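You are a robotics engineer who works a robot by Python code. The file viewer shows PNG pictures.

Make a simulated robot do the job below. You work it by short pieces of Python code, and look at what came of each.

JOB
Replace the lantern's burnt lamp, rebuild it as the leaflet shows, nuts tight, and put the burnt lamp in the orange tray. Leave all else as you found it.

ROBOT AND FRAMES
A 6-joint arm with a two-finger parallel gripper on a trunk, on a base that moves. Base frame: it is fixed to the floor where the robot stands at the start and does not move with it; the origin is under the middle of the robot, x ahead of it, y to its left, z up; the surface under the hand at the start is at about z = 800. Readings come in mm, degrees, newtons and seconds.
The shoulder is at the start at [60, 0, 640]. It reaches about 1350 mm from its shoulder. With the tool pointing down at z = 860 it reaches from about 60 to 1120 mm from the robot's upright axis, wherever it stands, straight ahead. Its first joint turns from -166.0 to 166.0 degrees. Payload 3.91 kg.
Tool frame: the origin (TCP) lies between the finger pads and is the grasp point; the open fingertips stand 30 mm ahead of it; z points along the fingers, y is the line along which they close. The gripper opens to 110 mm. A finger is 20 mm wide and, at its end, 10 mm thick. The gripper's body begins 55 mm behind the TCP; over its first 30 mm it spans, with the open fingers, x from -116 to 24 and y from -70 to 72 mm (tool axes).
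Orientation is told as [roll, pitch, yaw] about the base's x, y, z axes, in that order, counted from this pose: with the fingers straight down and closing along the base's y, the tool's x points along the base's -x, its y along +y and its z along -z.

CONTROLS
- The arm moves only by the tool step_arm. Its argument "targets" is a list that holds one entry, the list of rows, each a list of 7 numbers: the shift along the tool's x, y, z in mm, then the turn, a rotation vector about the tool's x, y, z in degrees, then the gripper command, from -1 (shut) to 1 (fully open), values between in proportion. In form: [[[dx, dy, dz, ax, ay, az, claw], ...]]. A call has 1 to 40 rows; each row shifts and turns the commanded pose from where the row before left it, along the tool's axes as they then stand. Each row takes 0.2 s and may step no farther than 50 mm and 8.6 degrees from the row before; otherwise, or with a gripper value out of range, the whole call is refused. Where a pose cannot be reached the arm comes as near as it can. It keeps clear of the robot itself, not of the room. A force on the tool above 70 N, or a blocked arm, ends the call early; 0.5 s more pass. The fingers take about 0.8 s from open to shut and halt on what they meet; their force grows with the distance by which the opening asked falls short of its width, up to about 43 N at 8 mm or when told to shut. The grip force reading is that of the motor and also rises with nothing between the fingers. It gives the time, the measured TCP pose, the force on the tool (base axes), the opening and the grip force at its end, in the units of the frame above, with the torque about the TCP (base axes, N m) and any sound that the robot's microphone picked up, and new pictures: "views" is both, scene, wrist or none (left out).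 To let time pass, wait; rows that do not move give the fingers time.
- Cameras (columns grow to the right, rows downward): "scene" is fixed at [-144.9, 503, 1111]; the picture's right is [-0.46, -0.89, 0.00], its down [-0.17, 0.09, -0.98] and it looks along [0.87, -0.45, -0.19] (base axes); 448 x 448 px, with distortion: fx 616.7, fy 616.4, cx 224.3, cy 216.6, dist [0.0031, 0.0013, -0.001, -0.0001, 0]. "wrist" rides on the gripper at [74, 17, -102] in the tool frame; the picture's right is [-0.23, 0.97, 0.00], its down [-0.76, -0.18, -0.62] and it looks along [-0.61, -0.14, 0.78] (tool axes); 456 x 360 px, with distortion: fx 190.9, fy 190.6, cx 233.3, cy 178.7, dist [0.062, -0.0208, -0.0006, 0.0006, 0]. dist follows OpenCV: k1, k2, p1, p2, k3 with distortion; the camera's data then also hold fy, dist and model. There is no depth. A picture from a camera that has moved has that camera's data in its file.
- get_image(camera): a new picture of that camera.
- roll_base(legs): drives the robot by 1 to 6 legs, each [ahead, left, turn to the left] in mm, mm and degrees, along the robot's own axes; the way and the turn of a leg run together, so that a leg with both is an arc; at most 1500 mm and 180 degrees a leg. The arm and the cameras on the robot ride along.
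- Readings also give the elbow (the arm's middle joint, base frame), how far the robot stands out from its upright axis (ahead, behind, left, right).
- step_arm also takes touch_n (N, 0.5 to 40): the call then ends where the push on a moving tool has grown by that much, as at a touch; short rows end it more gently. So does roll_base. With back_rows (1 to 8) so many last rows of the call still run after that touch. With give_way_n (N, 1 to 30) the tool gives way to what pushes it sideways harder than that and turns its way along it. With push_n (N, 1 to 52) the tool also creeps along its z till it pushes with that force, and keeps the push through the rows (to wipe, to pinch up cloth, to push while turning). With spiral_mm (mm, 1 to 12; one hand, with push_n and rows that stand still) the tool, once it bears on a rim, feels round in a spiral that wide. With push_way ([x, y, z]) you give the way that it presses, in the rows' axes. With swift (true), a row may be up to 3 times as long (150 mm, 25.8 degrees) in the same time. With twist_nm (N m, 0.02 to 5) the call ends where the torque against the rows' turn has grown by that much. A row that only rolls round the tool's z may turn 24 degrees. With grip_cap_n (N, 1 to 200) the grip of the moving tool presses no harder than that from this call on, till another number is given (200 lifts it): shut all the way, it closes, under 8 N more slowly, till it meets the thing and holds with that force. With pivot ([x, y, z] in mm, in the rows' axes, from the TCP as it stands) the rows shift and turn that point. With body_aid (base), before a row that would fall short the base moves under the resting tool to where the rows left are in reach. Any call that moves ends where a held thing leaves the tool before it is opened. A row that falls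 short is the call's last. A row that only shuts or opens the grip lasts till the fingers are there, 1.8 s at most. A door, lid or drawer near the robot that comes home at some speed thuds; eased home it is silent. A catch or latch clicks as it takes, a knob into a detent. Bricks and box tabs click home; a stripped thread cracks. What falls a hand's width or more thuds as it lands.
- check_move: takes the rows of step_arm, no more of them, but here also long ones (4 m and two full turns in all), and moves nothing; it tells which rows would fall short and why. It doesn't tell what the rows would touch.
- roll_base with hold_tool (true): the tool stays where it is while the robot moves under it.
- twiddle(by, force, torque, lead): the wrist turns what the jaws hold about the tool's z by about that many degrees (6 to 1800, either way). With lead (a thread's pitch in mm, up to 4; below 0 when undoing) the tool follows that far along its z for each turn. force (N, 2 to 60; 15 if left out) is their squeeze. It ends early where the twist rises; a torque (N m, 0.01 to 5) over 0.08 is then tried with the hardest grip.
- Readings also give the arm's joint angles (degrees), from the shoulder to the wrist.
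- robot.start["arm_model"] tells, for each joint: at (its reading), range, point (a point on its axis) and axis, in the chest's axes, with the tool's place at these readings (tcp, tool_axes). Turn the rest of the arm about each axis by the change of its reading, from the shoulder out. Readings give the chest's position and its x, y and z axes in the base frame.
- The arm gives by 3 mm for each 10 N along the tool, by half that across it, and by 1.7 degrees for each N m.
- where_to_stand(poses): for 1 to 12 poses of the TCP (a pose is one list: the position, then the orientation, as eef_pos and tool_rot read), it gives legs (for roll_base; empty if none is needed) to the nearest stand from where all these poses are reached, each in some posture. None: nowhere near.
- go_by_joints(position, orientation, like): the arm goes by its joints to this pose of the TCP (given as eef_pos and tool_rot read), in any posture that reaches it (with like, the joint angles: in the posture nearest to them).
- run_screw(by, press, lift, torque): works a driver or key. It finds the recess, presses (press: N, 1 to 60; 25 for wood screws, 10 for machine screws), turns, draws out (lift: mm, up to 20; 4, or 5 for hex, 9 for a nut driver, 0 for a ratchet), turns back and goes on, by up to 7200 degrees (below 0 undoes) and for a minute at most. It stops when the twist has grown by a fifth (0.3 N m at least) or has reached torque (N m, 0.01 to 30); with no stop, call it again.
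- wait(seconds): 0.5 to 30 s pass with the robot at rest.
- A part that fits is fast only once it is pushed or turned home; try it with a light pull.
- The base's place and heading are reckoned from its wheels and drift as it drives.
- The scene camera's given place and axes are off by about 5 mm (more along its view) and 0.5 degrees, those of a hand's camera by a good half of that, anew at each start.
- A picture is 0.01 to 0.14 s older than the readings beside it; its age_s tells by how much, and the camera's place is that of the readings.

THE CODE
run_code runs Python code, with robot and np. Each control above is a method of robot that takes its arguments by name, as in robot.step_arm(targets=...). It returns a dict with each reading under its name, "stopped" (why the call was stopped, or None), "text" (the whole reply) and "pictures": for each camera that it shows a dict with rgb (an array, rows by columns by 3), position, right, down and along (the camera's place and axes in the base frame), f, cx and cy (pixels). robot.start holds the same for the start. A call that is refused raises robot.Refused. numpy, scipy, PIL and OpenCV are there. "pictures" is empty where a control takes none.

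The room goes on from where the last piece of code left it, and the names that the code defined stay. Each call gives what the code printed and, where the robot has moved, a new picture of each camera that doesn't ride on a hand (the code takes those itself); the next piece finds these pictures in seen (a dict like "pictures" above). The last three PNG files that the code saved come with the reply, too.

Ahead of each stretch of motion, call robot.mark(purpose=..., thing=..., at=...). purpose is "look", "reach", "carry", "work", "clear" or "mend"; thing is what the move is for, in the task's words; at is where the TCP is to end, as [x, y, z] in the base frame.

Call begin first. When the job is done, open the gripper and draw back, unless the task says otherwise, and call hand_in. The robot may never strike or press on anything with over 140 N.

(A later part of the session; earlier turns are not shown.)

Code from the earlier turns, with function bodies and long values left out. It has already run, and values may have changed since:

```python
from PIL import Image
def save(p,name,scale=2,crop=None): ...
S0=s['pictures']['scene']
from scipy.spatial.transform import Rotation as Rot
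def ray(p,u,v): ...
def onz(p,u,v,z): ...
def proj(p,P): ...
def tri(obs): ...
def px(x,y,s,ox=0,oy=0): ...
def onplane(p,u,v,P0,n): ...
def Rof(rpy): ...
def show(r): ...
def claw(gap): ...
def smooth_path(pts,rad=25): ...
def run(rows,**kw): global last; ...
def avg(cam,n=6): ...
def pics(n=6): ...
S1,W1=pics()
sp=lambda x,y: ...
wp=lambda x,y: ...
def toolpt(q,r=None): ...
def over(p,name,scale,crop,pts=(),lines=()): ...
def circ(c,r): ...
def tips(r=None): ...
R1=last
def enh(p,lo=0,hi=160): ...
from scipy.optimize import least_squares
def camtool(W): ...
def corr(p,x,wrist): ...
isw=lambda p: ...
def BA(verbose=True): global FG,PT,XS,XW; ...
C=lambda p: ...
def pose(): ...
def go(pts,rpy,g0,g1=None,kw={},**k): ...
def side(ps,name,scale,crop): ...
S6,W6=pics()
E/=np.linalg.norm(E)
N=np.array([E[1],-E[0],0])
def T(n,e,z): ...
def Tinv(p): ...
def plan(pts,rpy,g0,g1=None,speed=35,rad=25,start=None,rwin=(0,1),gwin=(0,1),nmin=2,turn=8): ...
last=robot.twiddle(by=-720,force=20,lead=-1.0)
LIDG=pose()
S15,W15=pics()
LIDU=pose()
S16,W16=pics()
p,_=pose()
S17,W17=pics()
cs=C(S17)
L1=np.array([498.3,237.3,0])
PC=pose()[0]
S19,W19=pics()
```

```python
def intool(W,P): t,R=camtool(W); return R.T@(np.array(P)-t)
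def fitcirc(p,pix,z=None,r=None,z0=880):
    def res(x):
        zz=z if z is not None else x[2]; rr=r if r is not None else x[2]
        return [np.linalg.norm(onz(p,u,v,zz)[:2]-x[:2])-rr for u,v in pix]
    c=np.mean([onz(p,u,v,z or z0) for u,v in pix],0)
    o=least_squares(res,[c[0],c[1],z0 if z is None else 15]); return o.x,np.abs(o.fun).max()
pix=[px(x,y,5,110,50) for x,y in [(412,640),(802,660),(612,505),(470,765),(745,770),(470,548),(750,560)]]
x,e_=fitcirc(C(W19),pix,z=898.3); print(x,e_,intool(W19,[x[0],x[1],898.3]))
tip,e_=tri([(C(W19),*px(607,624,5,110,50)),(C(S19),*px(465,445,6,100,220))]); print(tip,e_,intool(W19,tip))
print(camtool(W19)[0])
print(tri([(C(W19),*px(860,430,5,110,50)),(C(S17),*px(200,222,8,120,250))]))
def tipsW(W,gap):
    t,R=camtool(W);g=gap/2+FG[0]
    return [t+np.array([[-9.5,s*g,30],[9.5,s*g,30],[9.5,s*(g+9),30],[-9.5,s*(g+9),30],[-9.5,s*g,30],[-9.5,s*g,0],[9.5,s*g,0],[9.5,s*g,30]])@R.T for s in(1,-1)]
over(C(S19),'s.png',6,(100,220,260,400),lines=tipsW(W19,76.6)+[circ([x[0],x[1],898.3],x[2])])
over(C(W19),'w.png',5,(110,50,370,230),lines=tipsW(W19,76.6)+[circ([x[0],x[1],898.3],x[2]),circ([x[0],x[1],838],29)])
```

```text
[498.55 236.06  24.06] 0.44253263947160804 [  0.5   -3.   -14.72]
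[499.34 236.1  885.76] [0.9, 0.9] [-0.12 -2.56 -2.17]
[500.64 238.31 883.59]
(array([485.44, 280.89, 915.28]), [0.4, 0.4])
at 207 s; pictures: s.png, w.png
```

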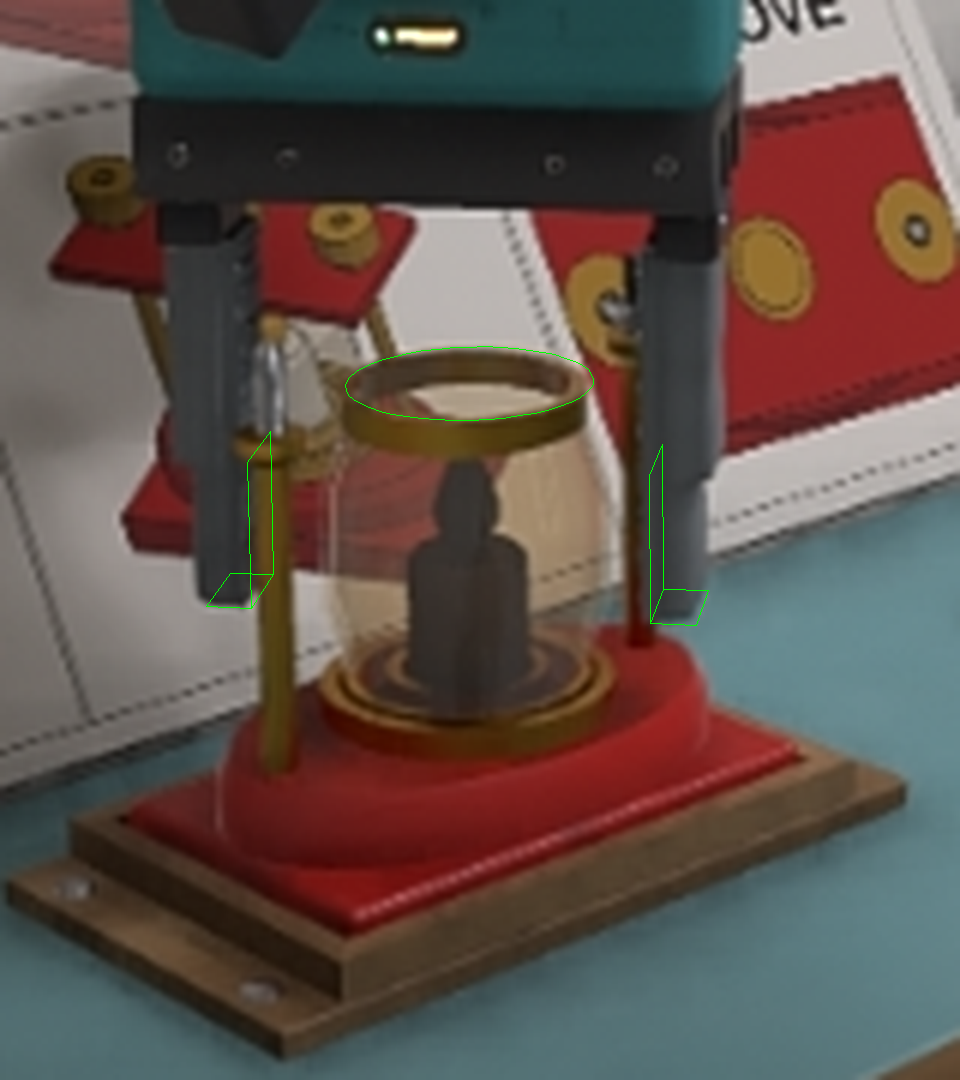

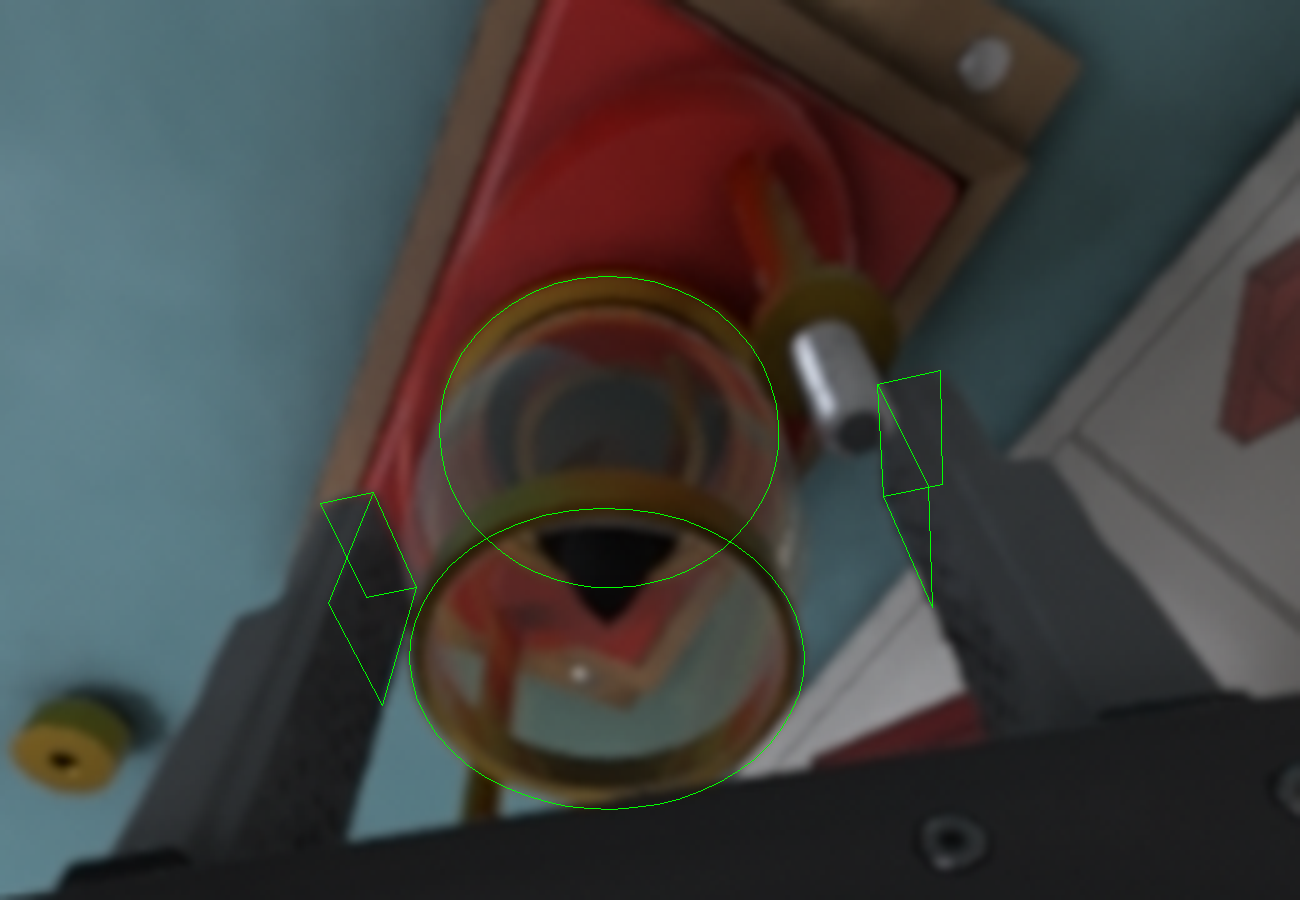

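```python
run([[.15,-1.4,0,0,0,0,claw(73)],[.15,-1.3,0,0,0,0,claw(69)],[0,0,0,0,0,0,-1]],grip_cap_n=14)
GLG=pose(); print(GLG); S20,W20=pics()
PD=T(-15,-123,852)
robot.mark(purpose='carry',thing='glass of the lantern',at=list(map(float,PD)))
run([[0,0,-d,0,0,0,-1] for d in (2,3,4,3)])
GLU=pose(); print(GLU); S21,W21=pics()
side([S20,S21],'s.png',5,(100,220,260,400)); side([W20,W21],'w.png',4,(140,70,330,230))
```

```text
t 209.3 pos [496.9, 235.1, 882.8] rot [0.0, -0.1, -33.1] F [2.3, 0.0, 0.4] T [-0.02, -0.11, 0.02] gap 56.5 gf 12.2 stop None
(array([497.71, 236.04, 883.37]), array([ -0.02,  -0.06, -33.14]))
t 210.6 pos [497.3, 236.2, 893.9] rot [-0.1, 0.0, -33.1] F [-0.4, 0.9, -0.2] T [0.0, -0.01, -0.01] gap 56.5 gf 12.5 stop None
(array([498.21, 237.07, 895.63]), array([ -0.11,  -0.01, -33.15]))
at 211 s; pictures: scene, s.png, w.png
```

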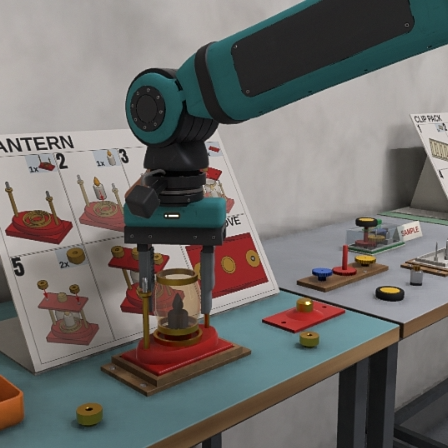

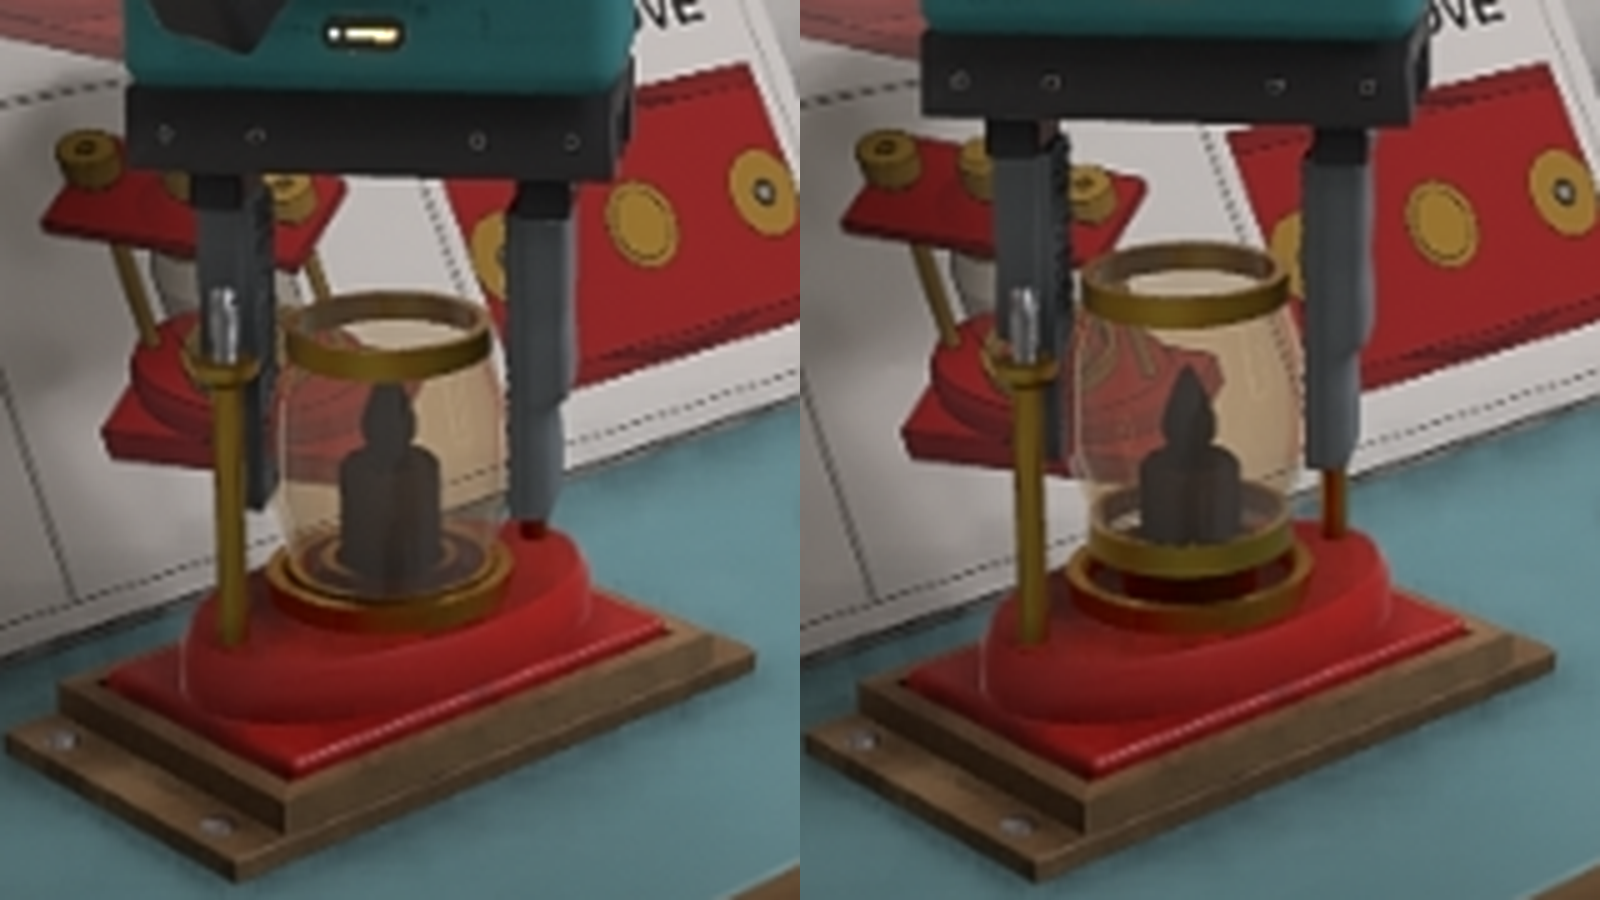

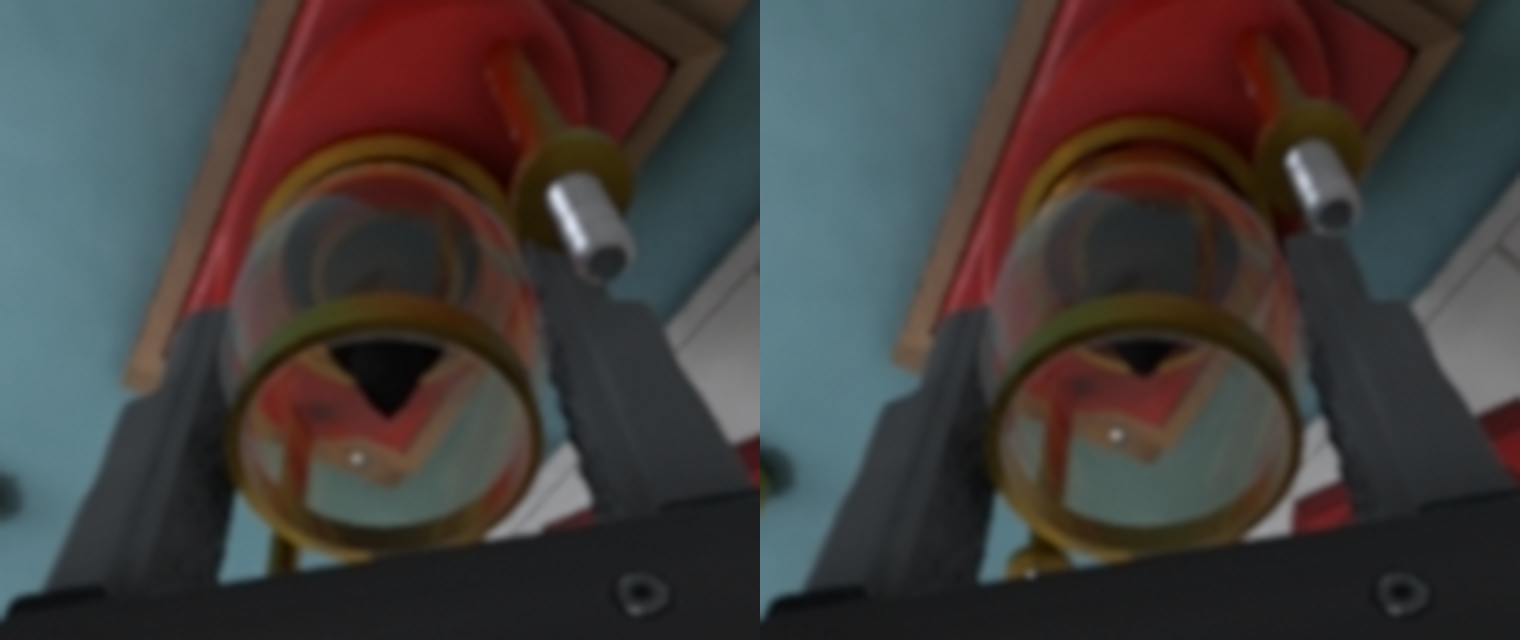

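```python
p,_=pose()
go([(p[0],p[1],992),T(-15,-123,992),T(-15,-123,860)],(0,0,-33),-1,rad=[30,45],speed=26)
print(pose())
go([T(-15,-123,845)],(0,0,-33),-1,speed=2.5,kw=dict(touch_n=2.5))
print(pose()); S22,W22=pics(); save(W22,'w.png',2)
save(S22,'s.png',5,(100,220,360,400))
```

```text
t 214.4 pos [517.0, 116.2, 860.6] rot [-0.1, 0.0, -33.1] F [-0.2, 0.0, -0.4] T [0.04, -0.03, 0.0] gap 56.5 gf 12.2 stop None
(array([518.  , 117.06, 861.01]), array([ -0.06,  -0.  , -33.11]))
t 216.3 pos [516.2, 113.4, 849.4] rot [0.0, 0.0, -33.1] F [-2.0, 0.1, 1.0] T [0.02, -0.03, 0.04] gap 56.5 gf 11.7 stop stopped in row 7: the force on the tool changed by as much as was asked; the commanded pose now lies on the row's line, as far along as the tool got
(array([516.86, 114.78, 851.5 ]), array([ -0.01,   0.04, -33.12]))
at 216 s; pictures: scene, w.png, s.png
```

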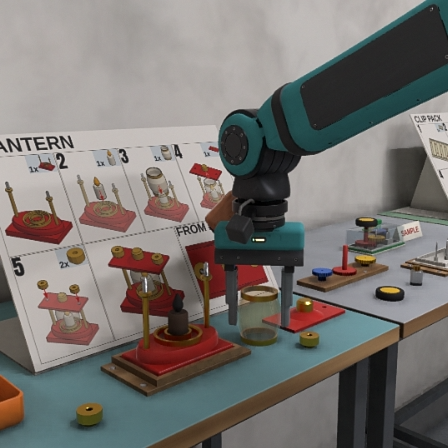

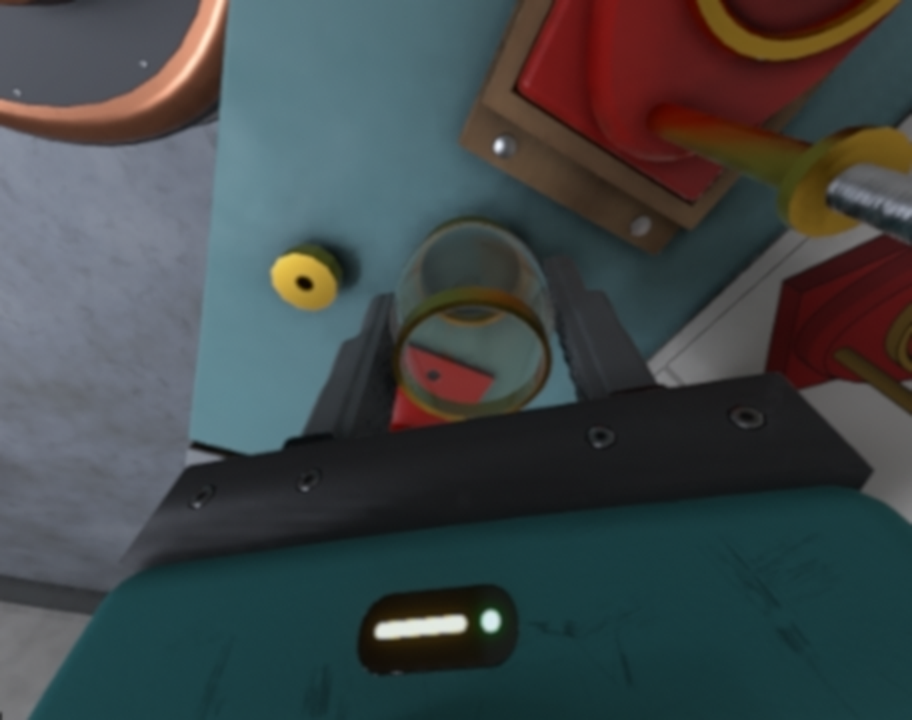

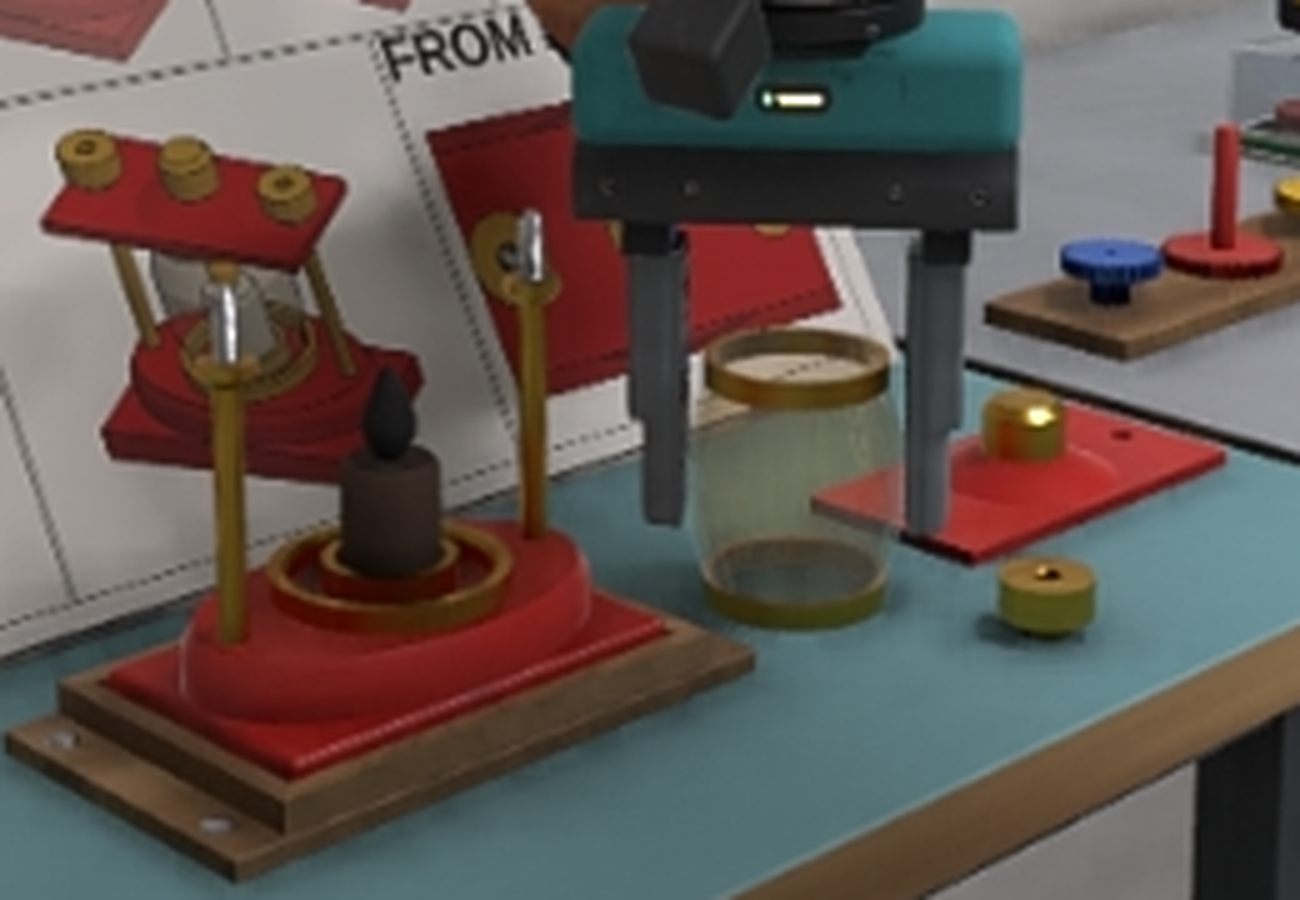

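```python
PD=pose()[0]
robot.mark(purpose='clear',thing='glass of the lantern',at=list(map(float,PD)))
run([[0,0,0,0,0,0,claw(72)]])
S23,W23=pics(3)
robot.mark(purpose='reach',thing='burnt lamp',at=[498.2,237.0,876])
go([(PD[0],PD[1],975),(498.2,237.0,975),(498.2,237.0,876.5)],(0,0,5),claw(72),claw(35),rad=[40,28],speed=28,rwin=(.25,.75),gwin=(.25,.55))
print(pose()); S24,W24=pics()
save(S24,'s.png',6,(100,220,260,400)); save(enh(W24),'w.png',6,(140,70,330,230))
```

```text
t 216.6 pos [517.1, 114.1, 850.6] rot [-0.1, 0.0, -33.1] F [1.0, 0.4, 0.7] T [0.0, -0.03, 0.01] gap 72.5 gf 0.0 stop None
t 220.1 pos [496.6, 237.1, 875.1] rot [0.3, -0.1, 5.1] F [-0.1, 0.5, 0.1] T [-0.01, 0.0, 0.02] gap 34.6 gf 0.0 stop None
(array([497.14, 237.59, 876.3 ]), array([ 0.32, -0.09,  5.03]))
at 220 s; pictures: scene, s.png, w.png
```

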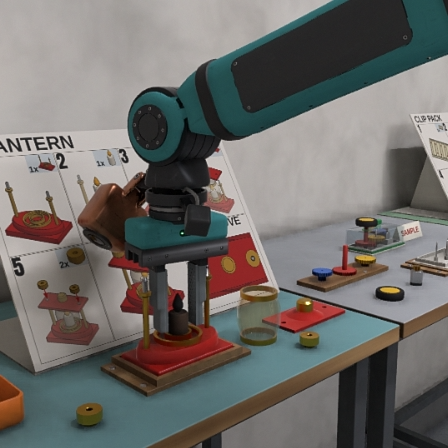

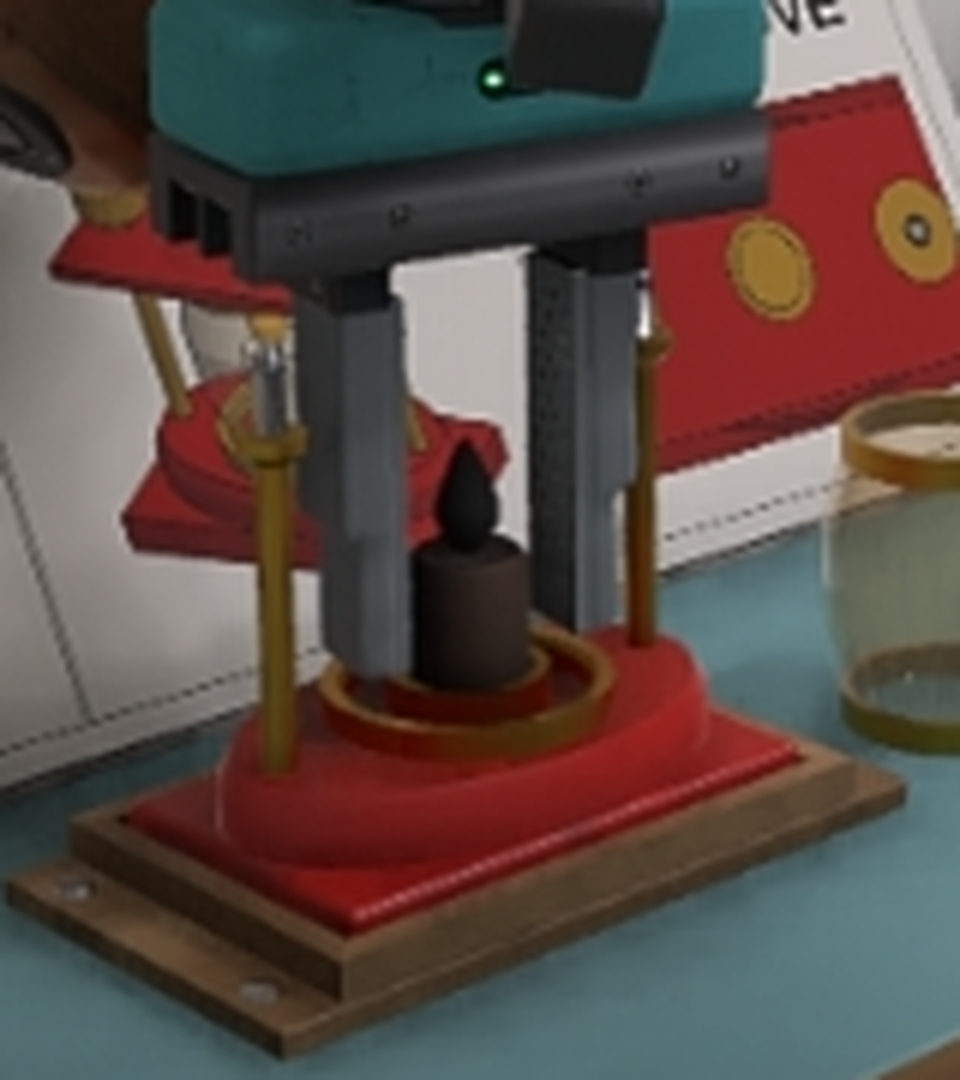

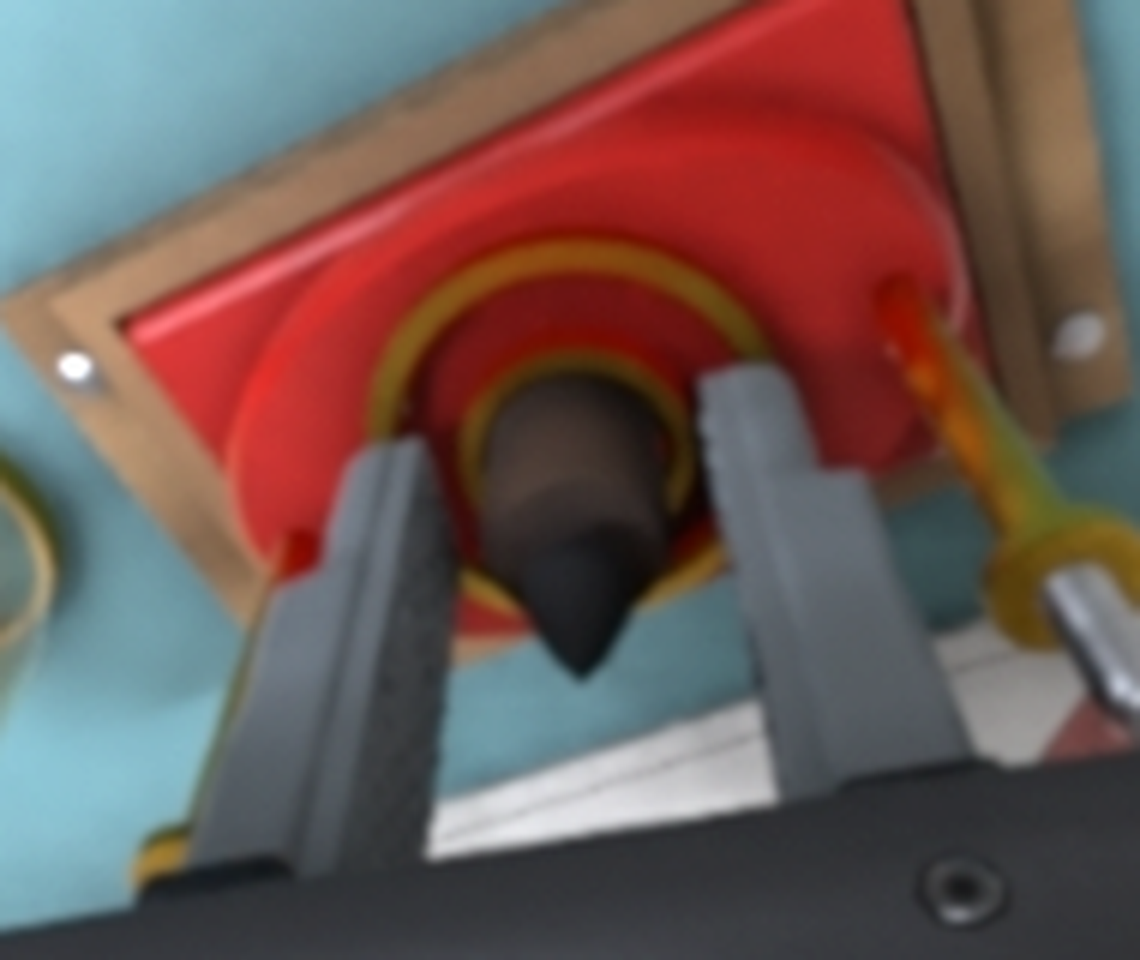

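```python
tip,e_=tri([(C(W24),*px(582,682,6,140,70)),(C(S24),*px(466,435,6,100,220))]); print(tip,e_,intool(W24,tip))
run([[0,0,0,0,0,0,-1]],grip_cap_n=16)
LAG=pose(); print(LAG)
robot.mark(purpose='carry',thing='burnt lamp',at=list(map(float,T(50,255,848))))
run([[0,0,-d,0,0,0,-1] for d in (2,3,4,5,4)])
print(pose()); S25,W25=pics()
save(S25,'s.png',6,(100,220,260,400)); save(enh(W25),'w.png',6,(140,70,330,230))
cw=C(W1)
for z in (825,830,835): print([Tinv(onz(cw,*px(*q,3),z)).round() for q in [(1030,232),(1365,160),(1280,400),(1010,410)]])
print([Tinv(onz(cw,*px(*q,3),803)).round() for q in [(1300,185),(1235,372)]])
print(Tinv(onz(C(S0),*px(55,1055,2.5),800)), Tinv(onplane(C(S0),*px(55,985,2.5),onz(C(S0),*px(55,1055,2.5),800),N)))
```

```text
[499.01 236.67 887.52] [0.2, 0.2] [ -1.96   0.2  -11.01]
t 221.8 pos [496.4, 237.4, 875.6] rot [0.2, -0.2, 5.1] F [0.3, 0.5, 0.0] T [-0.01, -0.01, 0.0] gap 23.0 gf 12.9 stop None
(array([496.53, 237.94, 877.05]), array([ 0.26, -0.21,  5.07]))
t 223.7 pos [495.1, 234.6, 893.6] rot [0.5, -0.2, 5.1] F [0.3, -0.3, 0.8] T [0.01, 0.01, -0.03] gap 23.1 gf 13.3 stop None
(array([495.96, 236.22, 895.16]), array([ 0.49, -0.16,  5.01]))
[array([ -2., 197., 825.]), array([  1., 324., 825.]), array([110., 330., 825.]), array([ 85., 199., 825.])]
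[array([ -3., 195., 830.]), array([ -0., 320., 830.]), array([106., 326., 830.]), array([ 82., 197., 830.])]
[array([ -5., 193., 835.]), array([ -2., 315., 835.]), array([103., 321., 835.]), array([ 79., 194., 835.])]
[array([ 13., 320., 803.]), array([102., 321., 803.])]
[  0.37 197.   800.  ] [  0.37 195.01 828.92]
at 224 s; pictures: scene, s.png, w.png
```

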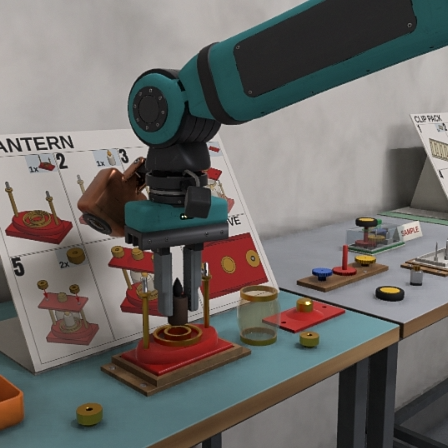

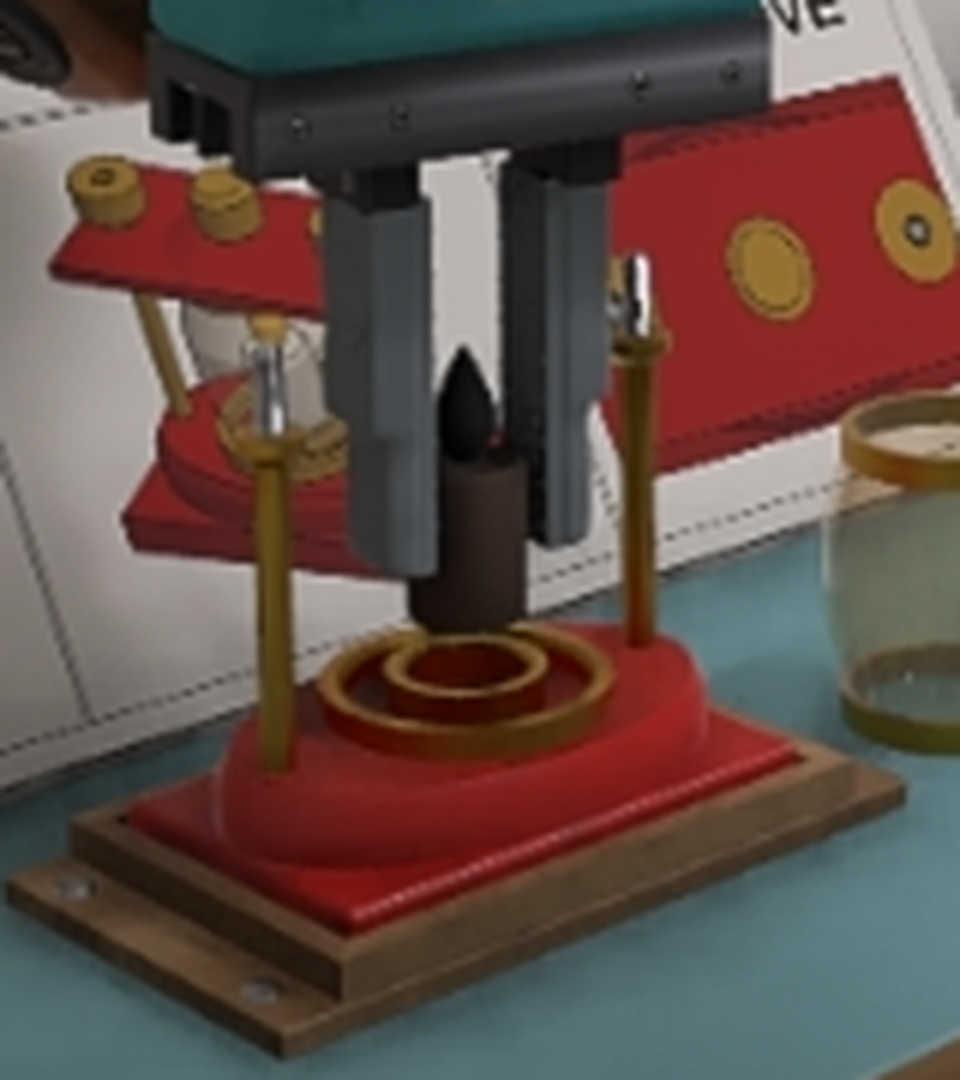

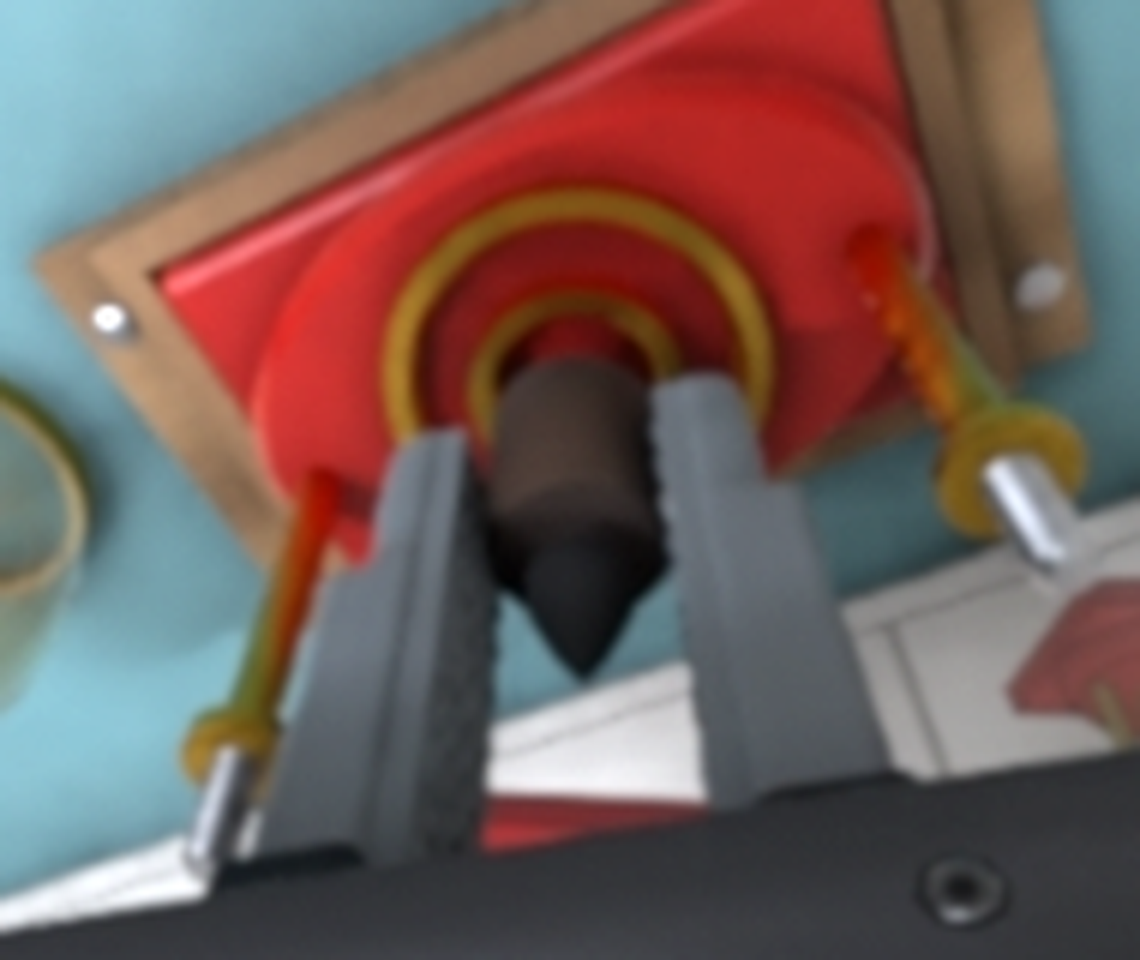

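```python
p,_=pose()
go([(p[0],p[1],988),T(52,260,978)],(0,0,70),-1,rad=[35],speed=30,rwin=(.25,1))
print(pose()); S26,W26=pics(); save(W26,'w.png',3)
```

```text
t 228.2 pos [473.3, 501.7, 975.3] rot [-0.1, 0.1, 70.0] F [-0.2, 1.2, -1.3] T [0.02, 0.03, -0.01] gap 23.1 gf 12.6 stop None
(array([473.86, 503.23, 976.97]), array([-0.07,  0.15, 69.99]))
at 228 s; pictures: scene, w.png
```

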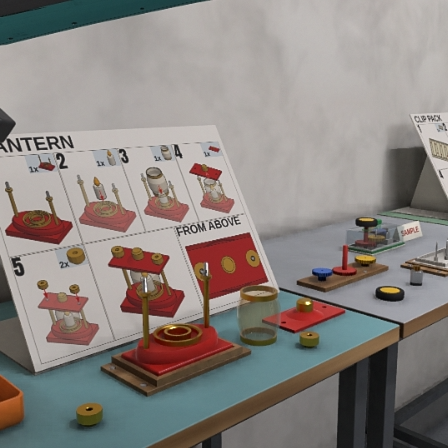

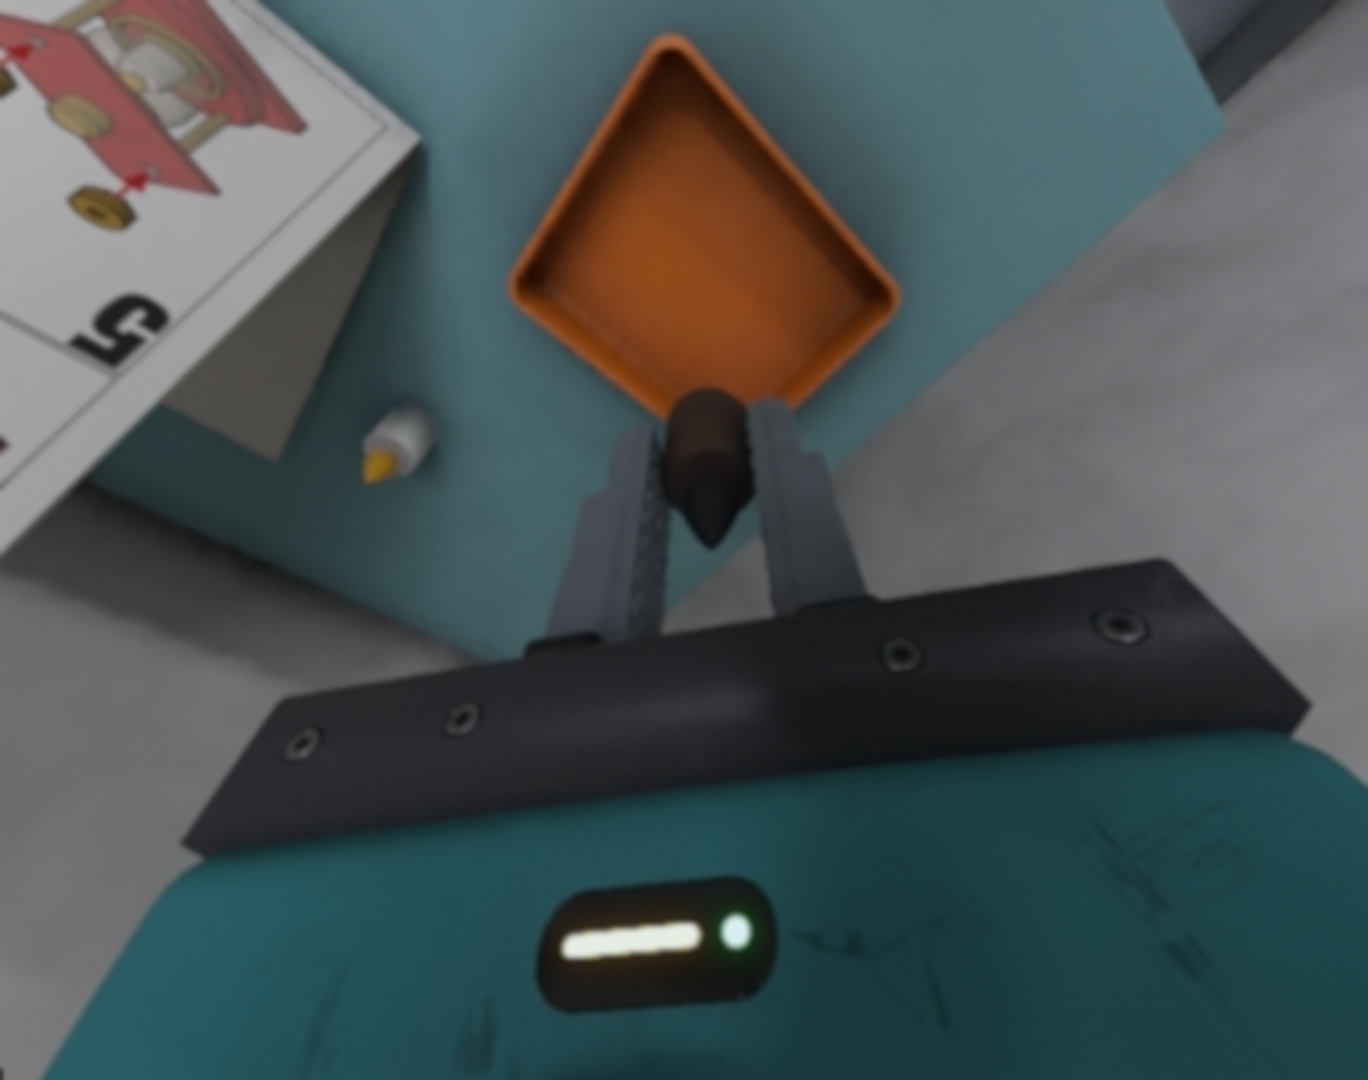

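```python
cw=C(W26)
print('tip',Tinv(onz(cw,*px(365,485,3),855.5)),'top',Tinv(onz(cw,*px(390,452,3),832.5)),'leaf corner',Tinv(onz(cw,*px(423,140,3),803)),'foot',Tinv(onz(cw,*px(277,462,3),803)))
print('back',Tinv(onz(cw,*px(85,485,3),800)),Tinv(onz(cw,*px(485,657,3),800)),'side',Tinv(onz(cw,*px(1227,128,3),800)),Tinv(onz(cw,*px(670,612,3),800)))
print([Tinv(onz(cw,*px(*q,3),830)).round() for q in [(670,35),(508,290),(902,297)]])
go([T(52,260,856)],(0,0,70),-1,speed=28)
go([T(52,260,840)],(0,0,70),-1,speed=2.5,kw=dict(touch_n=2.5))
print(pose()); S27,W27=pics(); save(W27,'w.png',3)
```

```text
tip [210.17 188.09 855.5 ] top [204.88 187.71 832.5 ] leaf corner [ 83.41 140.95 803.  ] foot [275.72 141.66 803.  ]
back [363.88  65.73 800.  ] [357.58 306.74 800.  ] side [-121.71  378.7   800.  ] [231.09 382.08 800.  ]
[array([ -4., 197., 830.]), array([100., 194., 830.]), array([ -4., 320., 830.])]
t 231.0 pos [475.3, 501.0, 854.8] rot [0.1, 0.0, 69.9] F [-0.3, -0.6, -0.1] T [-0.02, -0.02, 0.04] gap 23.1 gf 13.2 stop None
t 232.7 pos [472.5, 502.2, 848.6] rot [-0.3, 0.4, 70.0] F [0.5, 0.2, 0.6] T [0.01, 0.02, -0.02] gap 23.1 gf 12.9 stop stopped in row 6: the force on the tool changed by as much as was asked; the commanded pose now lies on the row's line, as far along as the tool got
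(array([473.22, 504.14, 849.35]), array([-0.35,  0.36, 69.96]))
at 233 s; pictures: scene, w.png
```

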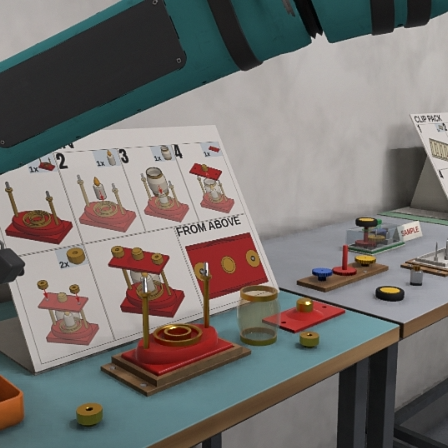

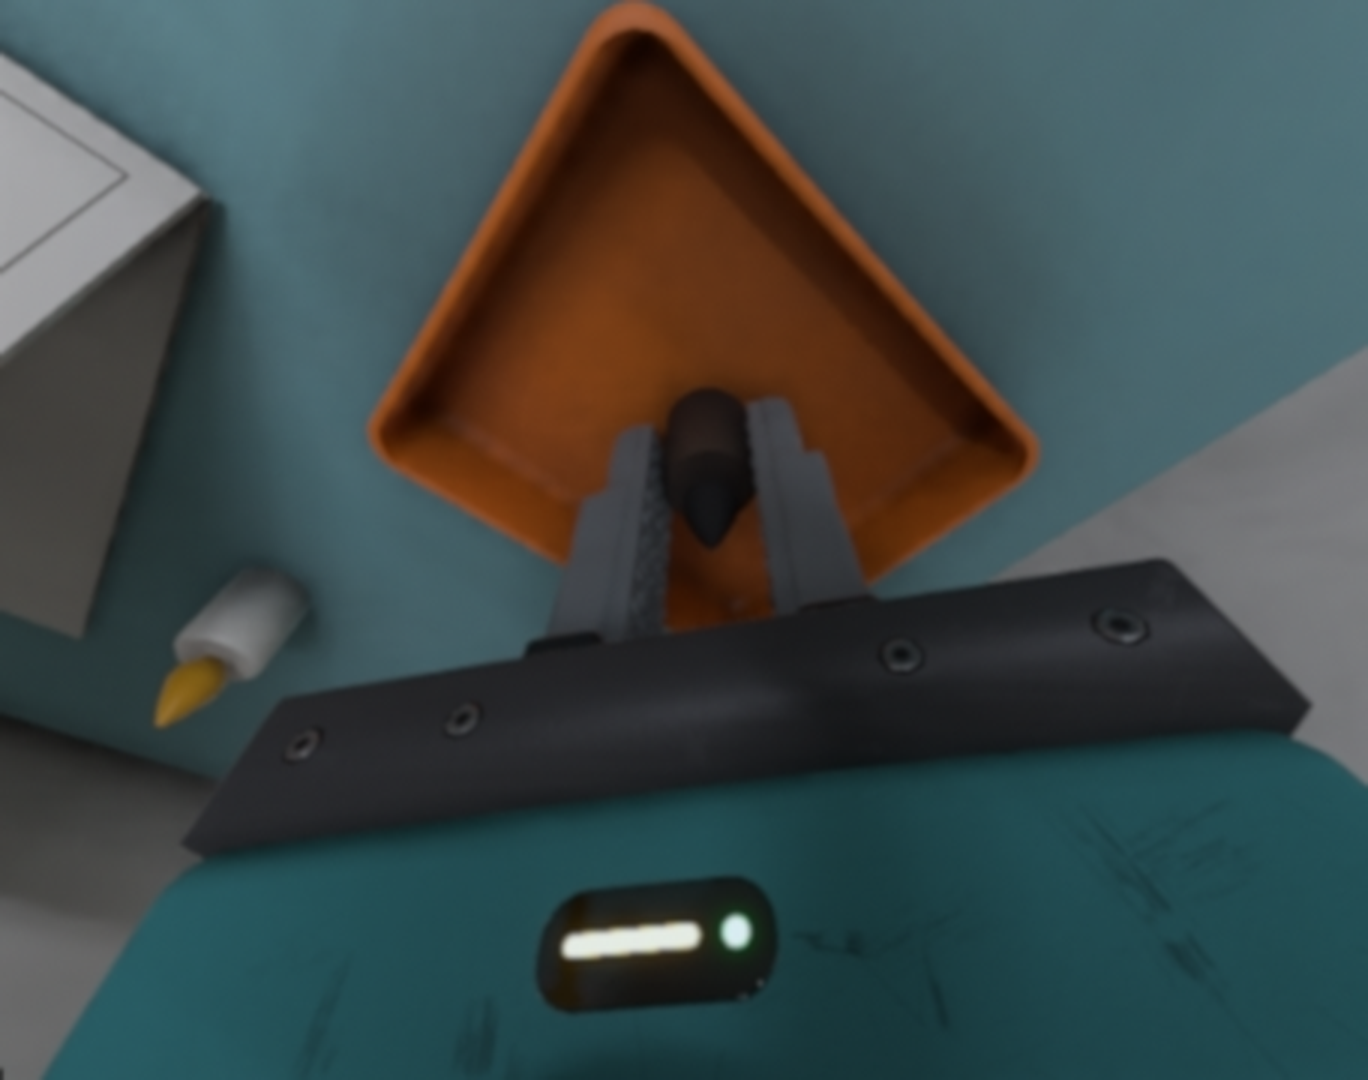

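```python
tp,e_=tri([(C(W26),*px(365,485,3)),(C(W27),*px(156,728,3))]); print('tip',tp,Tinv(tp),e_)
tp2,e_=tri([(C(W26),*px(388,455,3)),(C(W27),*px(212,658,3))]); print('top',tp2,Tinv(tp2),e_)
print('tip@855',Tinv(onz(C(W27),*px(156,728,3),855)),'top@832',Tinv(onz(C(W27),*px(212,658,3),832.5)))
print('corner',Tinv(tri([(C(W26),*px(423,140,3)),(C(W27),*px(211,195,3))])[0]))
print('edge pt',Tinv(onplane(C(W26),*px(0,556,3),T(0,141.5,0),E)), 'TR',Tinv(onplane(C(S0),*px(540,313,2.5),T(0,-283,0),E)))
AM=robot.start['arm_model']; CH=np.array(last['chest position']); CX=np.array(last['chest axes']).T
def fk(q):
    R=np.eye(3);t=np.zeros(3);pts=[]
    for i in range(7):
        a=np.array(AM['axis'][i]);p=np.array(AM['point'][i]); pts.append((CH+CX@(R@p+t),CX@R@a))
        if np.linalg.norm(a)<.5: continue
        Ri=Rot.from_rotvec(a/np.linalg.norm(a)*np.radians(q[i]-AM['at'][i])).as_matrix()
        t=t+R@(p-Ri@p);R=R@Ri
    return CH+CX@(R@np.array(AM['tcp'])+t),CX@R@np.array(AM['tool_axes']).T,pts
def ik(P,R,q0):
    idx=[0,1,3,4,5,6]
    def f(x):
        q=np.zeros(7);q[idx]=x;p,r,_=fk(q); return np.r_[p-P,300*Rot.from_matrix(r.T@R).as_rotvec()]
    o=least_squares(f,np.array(q0,float)[idx]);q=np.zeros(7);q[idx]=o.x;return q
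def boxpts(lo,hi,st=8):
    g=[np.linspace(a,b,max(2,int((b-a)/st)+1)) for a,b in zip(lo,hi)]
    P=np.stack(np.meshgrid(*g),-1).reshape(-1,3); m=np.any((P==np.array(lo))|(P==np.array(hi)),1); return P[m]
BOX={'body':((-24,-66,-100),(24,66,-55)),'orange':((-140,-45,-160),(-35,45,-55)),'cam':((55,-5,-140),(100,40,-95)),'flange':((-42,-42,-160),(42,42,-100))}
def boxlines(lo,hi):
    c=np.array([[x,y,z] for x in(lo[0],hi[0]) for y in(lo[1],hi[1]) for z in(lo[2],hi[2])],float)
    return [c[[i,j]] for i in range(8) for j in range(i+1,8) if bin(i^j).count('1')==1]
ims=[]
for S,W,cr,q in((S1,W1,(0,0,260,260),R1['joint angles']),(S6,W6,(40,0,300,260),[-33.5,-8.2,0,111.3,-.1,76.6,-143.2]),(S17,W17,(188,70,448,330),None)):
    t,R=camtool(W); Ls=[t+l@R.T for b in BOX.values() for l in boxlines(*b)]
    q=ik(t,R,q or R1['joint angles']); _,_,pts=fk(q); wc,wa=pts[5]; fa=pts[4][1]; up=np.cross(wa,fa)
    an=np.linspace(0,2*np.pi,30)[:,None]
    for s_ in(-55,55): Ls.append(wc+s_*wa+50*(np.cos(an)*fa+np.sin(an)*up))
    for s_ in(100,200,300): Ls.append(wc-s_*fa+60*(np.cos(an)*wa+np.sin(an)*up))
    over(C(S),'t.png',2.2,cr,lines=Ls); ims.append(Image.open('t.png').copy())
im=Image.new('RGB',(572*3,572)); [im.paste(a,(572*i,0)) for i,a in enumerate(ims)]; im.save('t.png')
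```

```text
tip [646.07 478.77 855.01] [210.69 188.5  855.01] [0.5, 0.5]
top [643.72 477.47 831.49] [208.06 187.91 831.49] [0.4, 0.4]
tip@855 [210.77 188.95 855.  ] top@832 [206.36 188.46 832.5 ]
corner [ 84.66 141.03 800.65]
edge pt [177.3  141.5  971.61] TR [ 237.25 -283.   1065.24]
at 233 s; pictures: t.png
```

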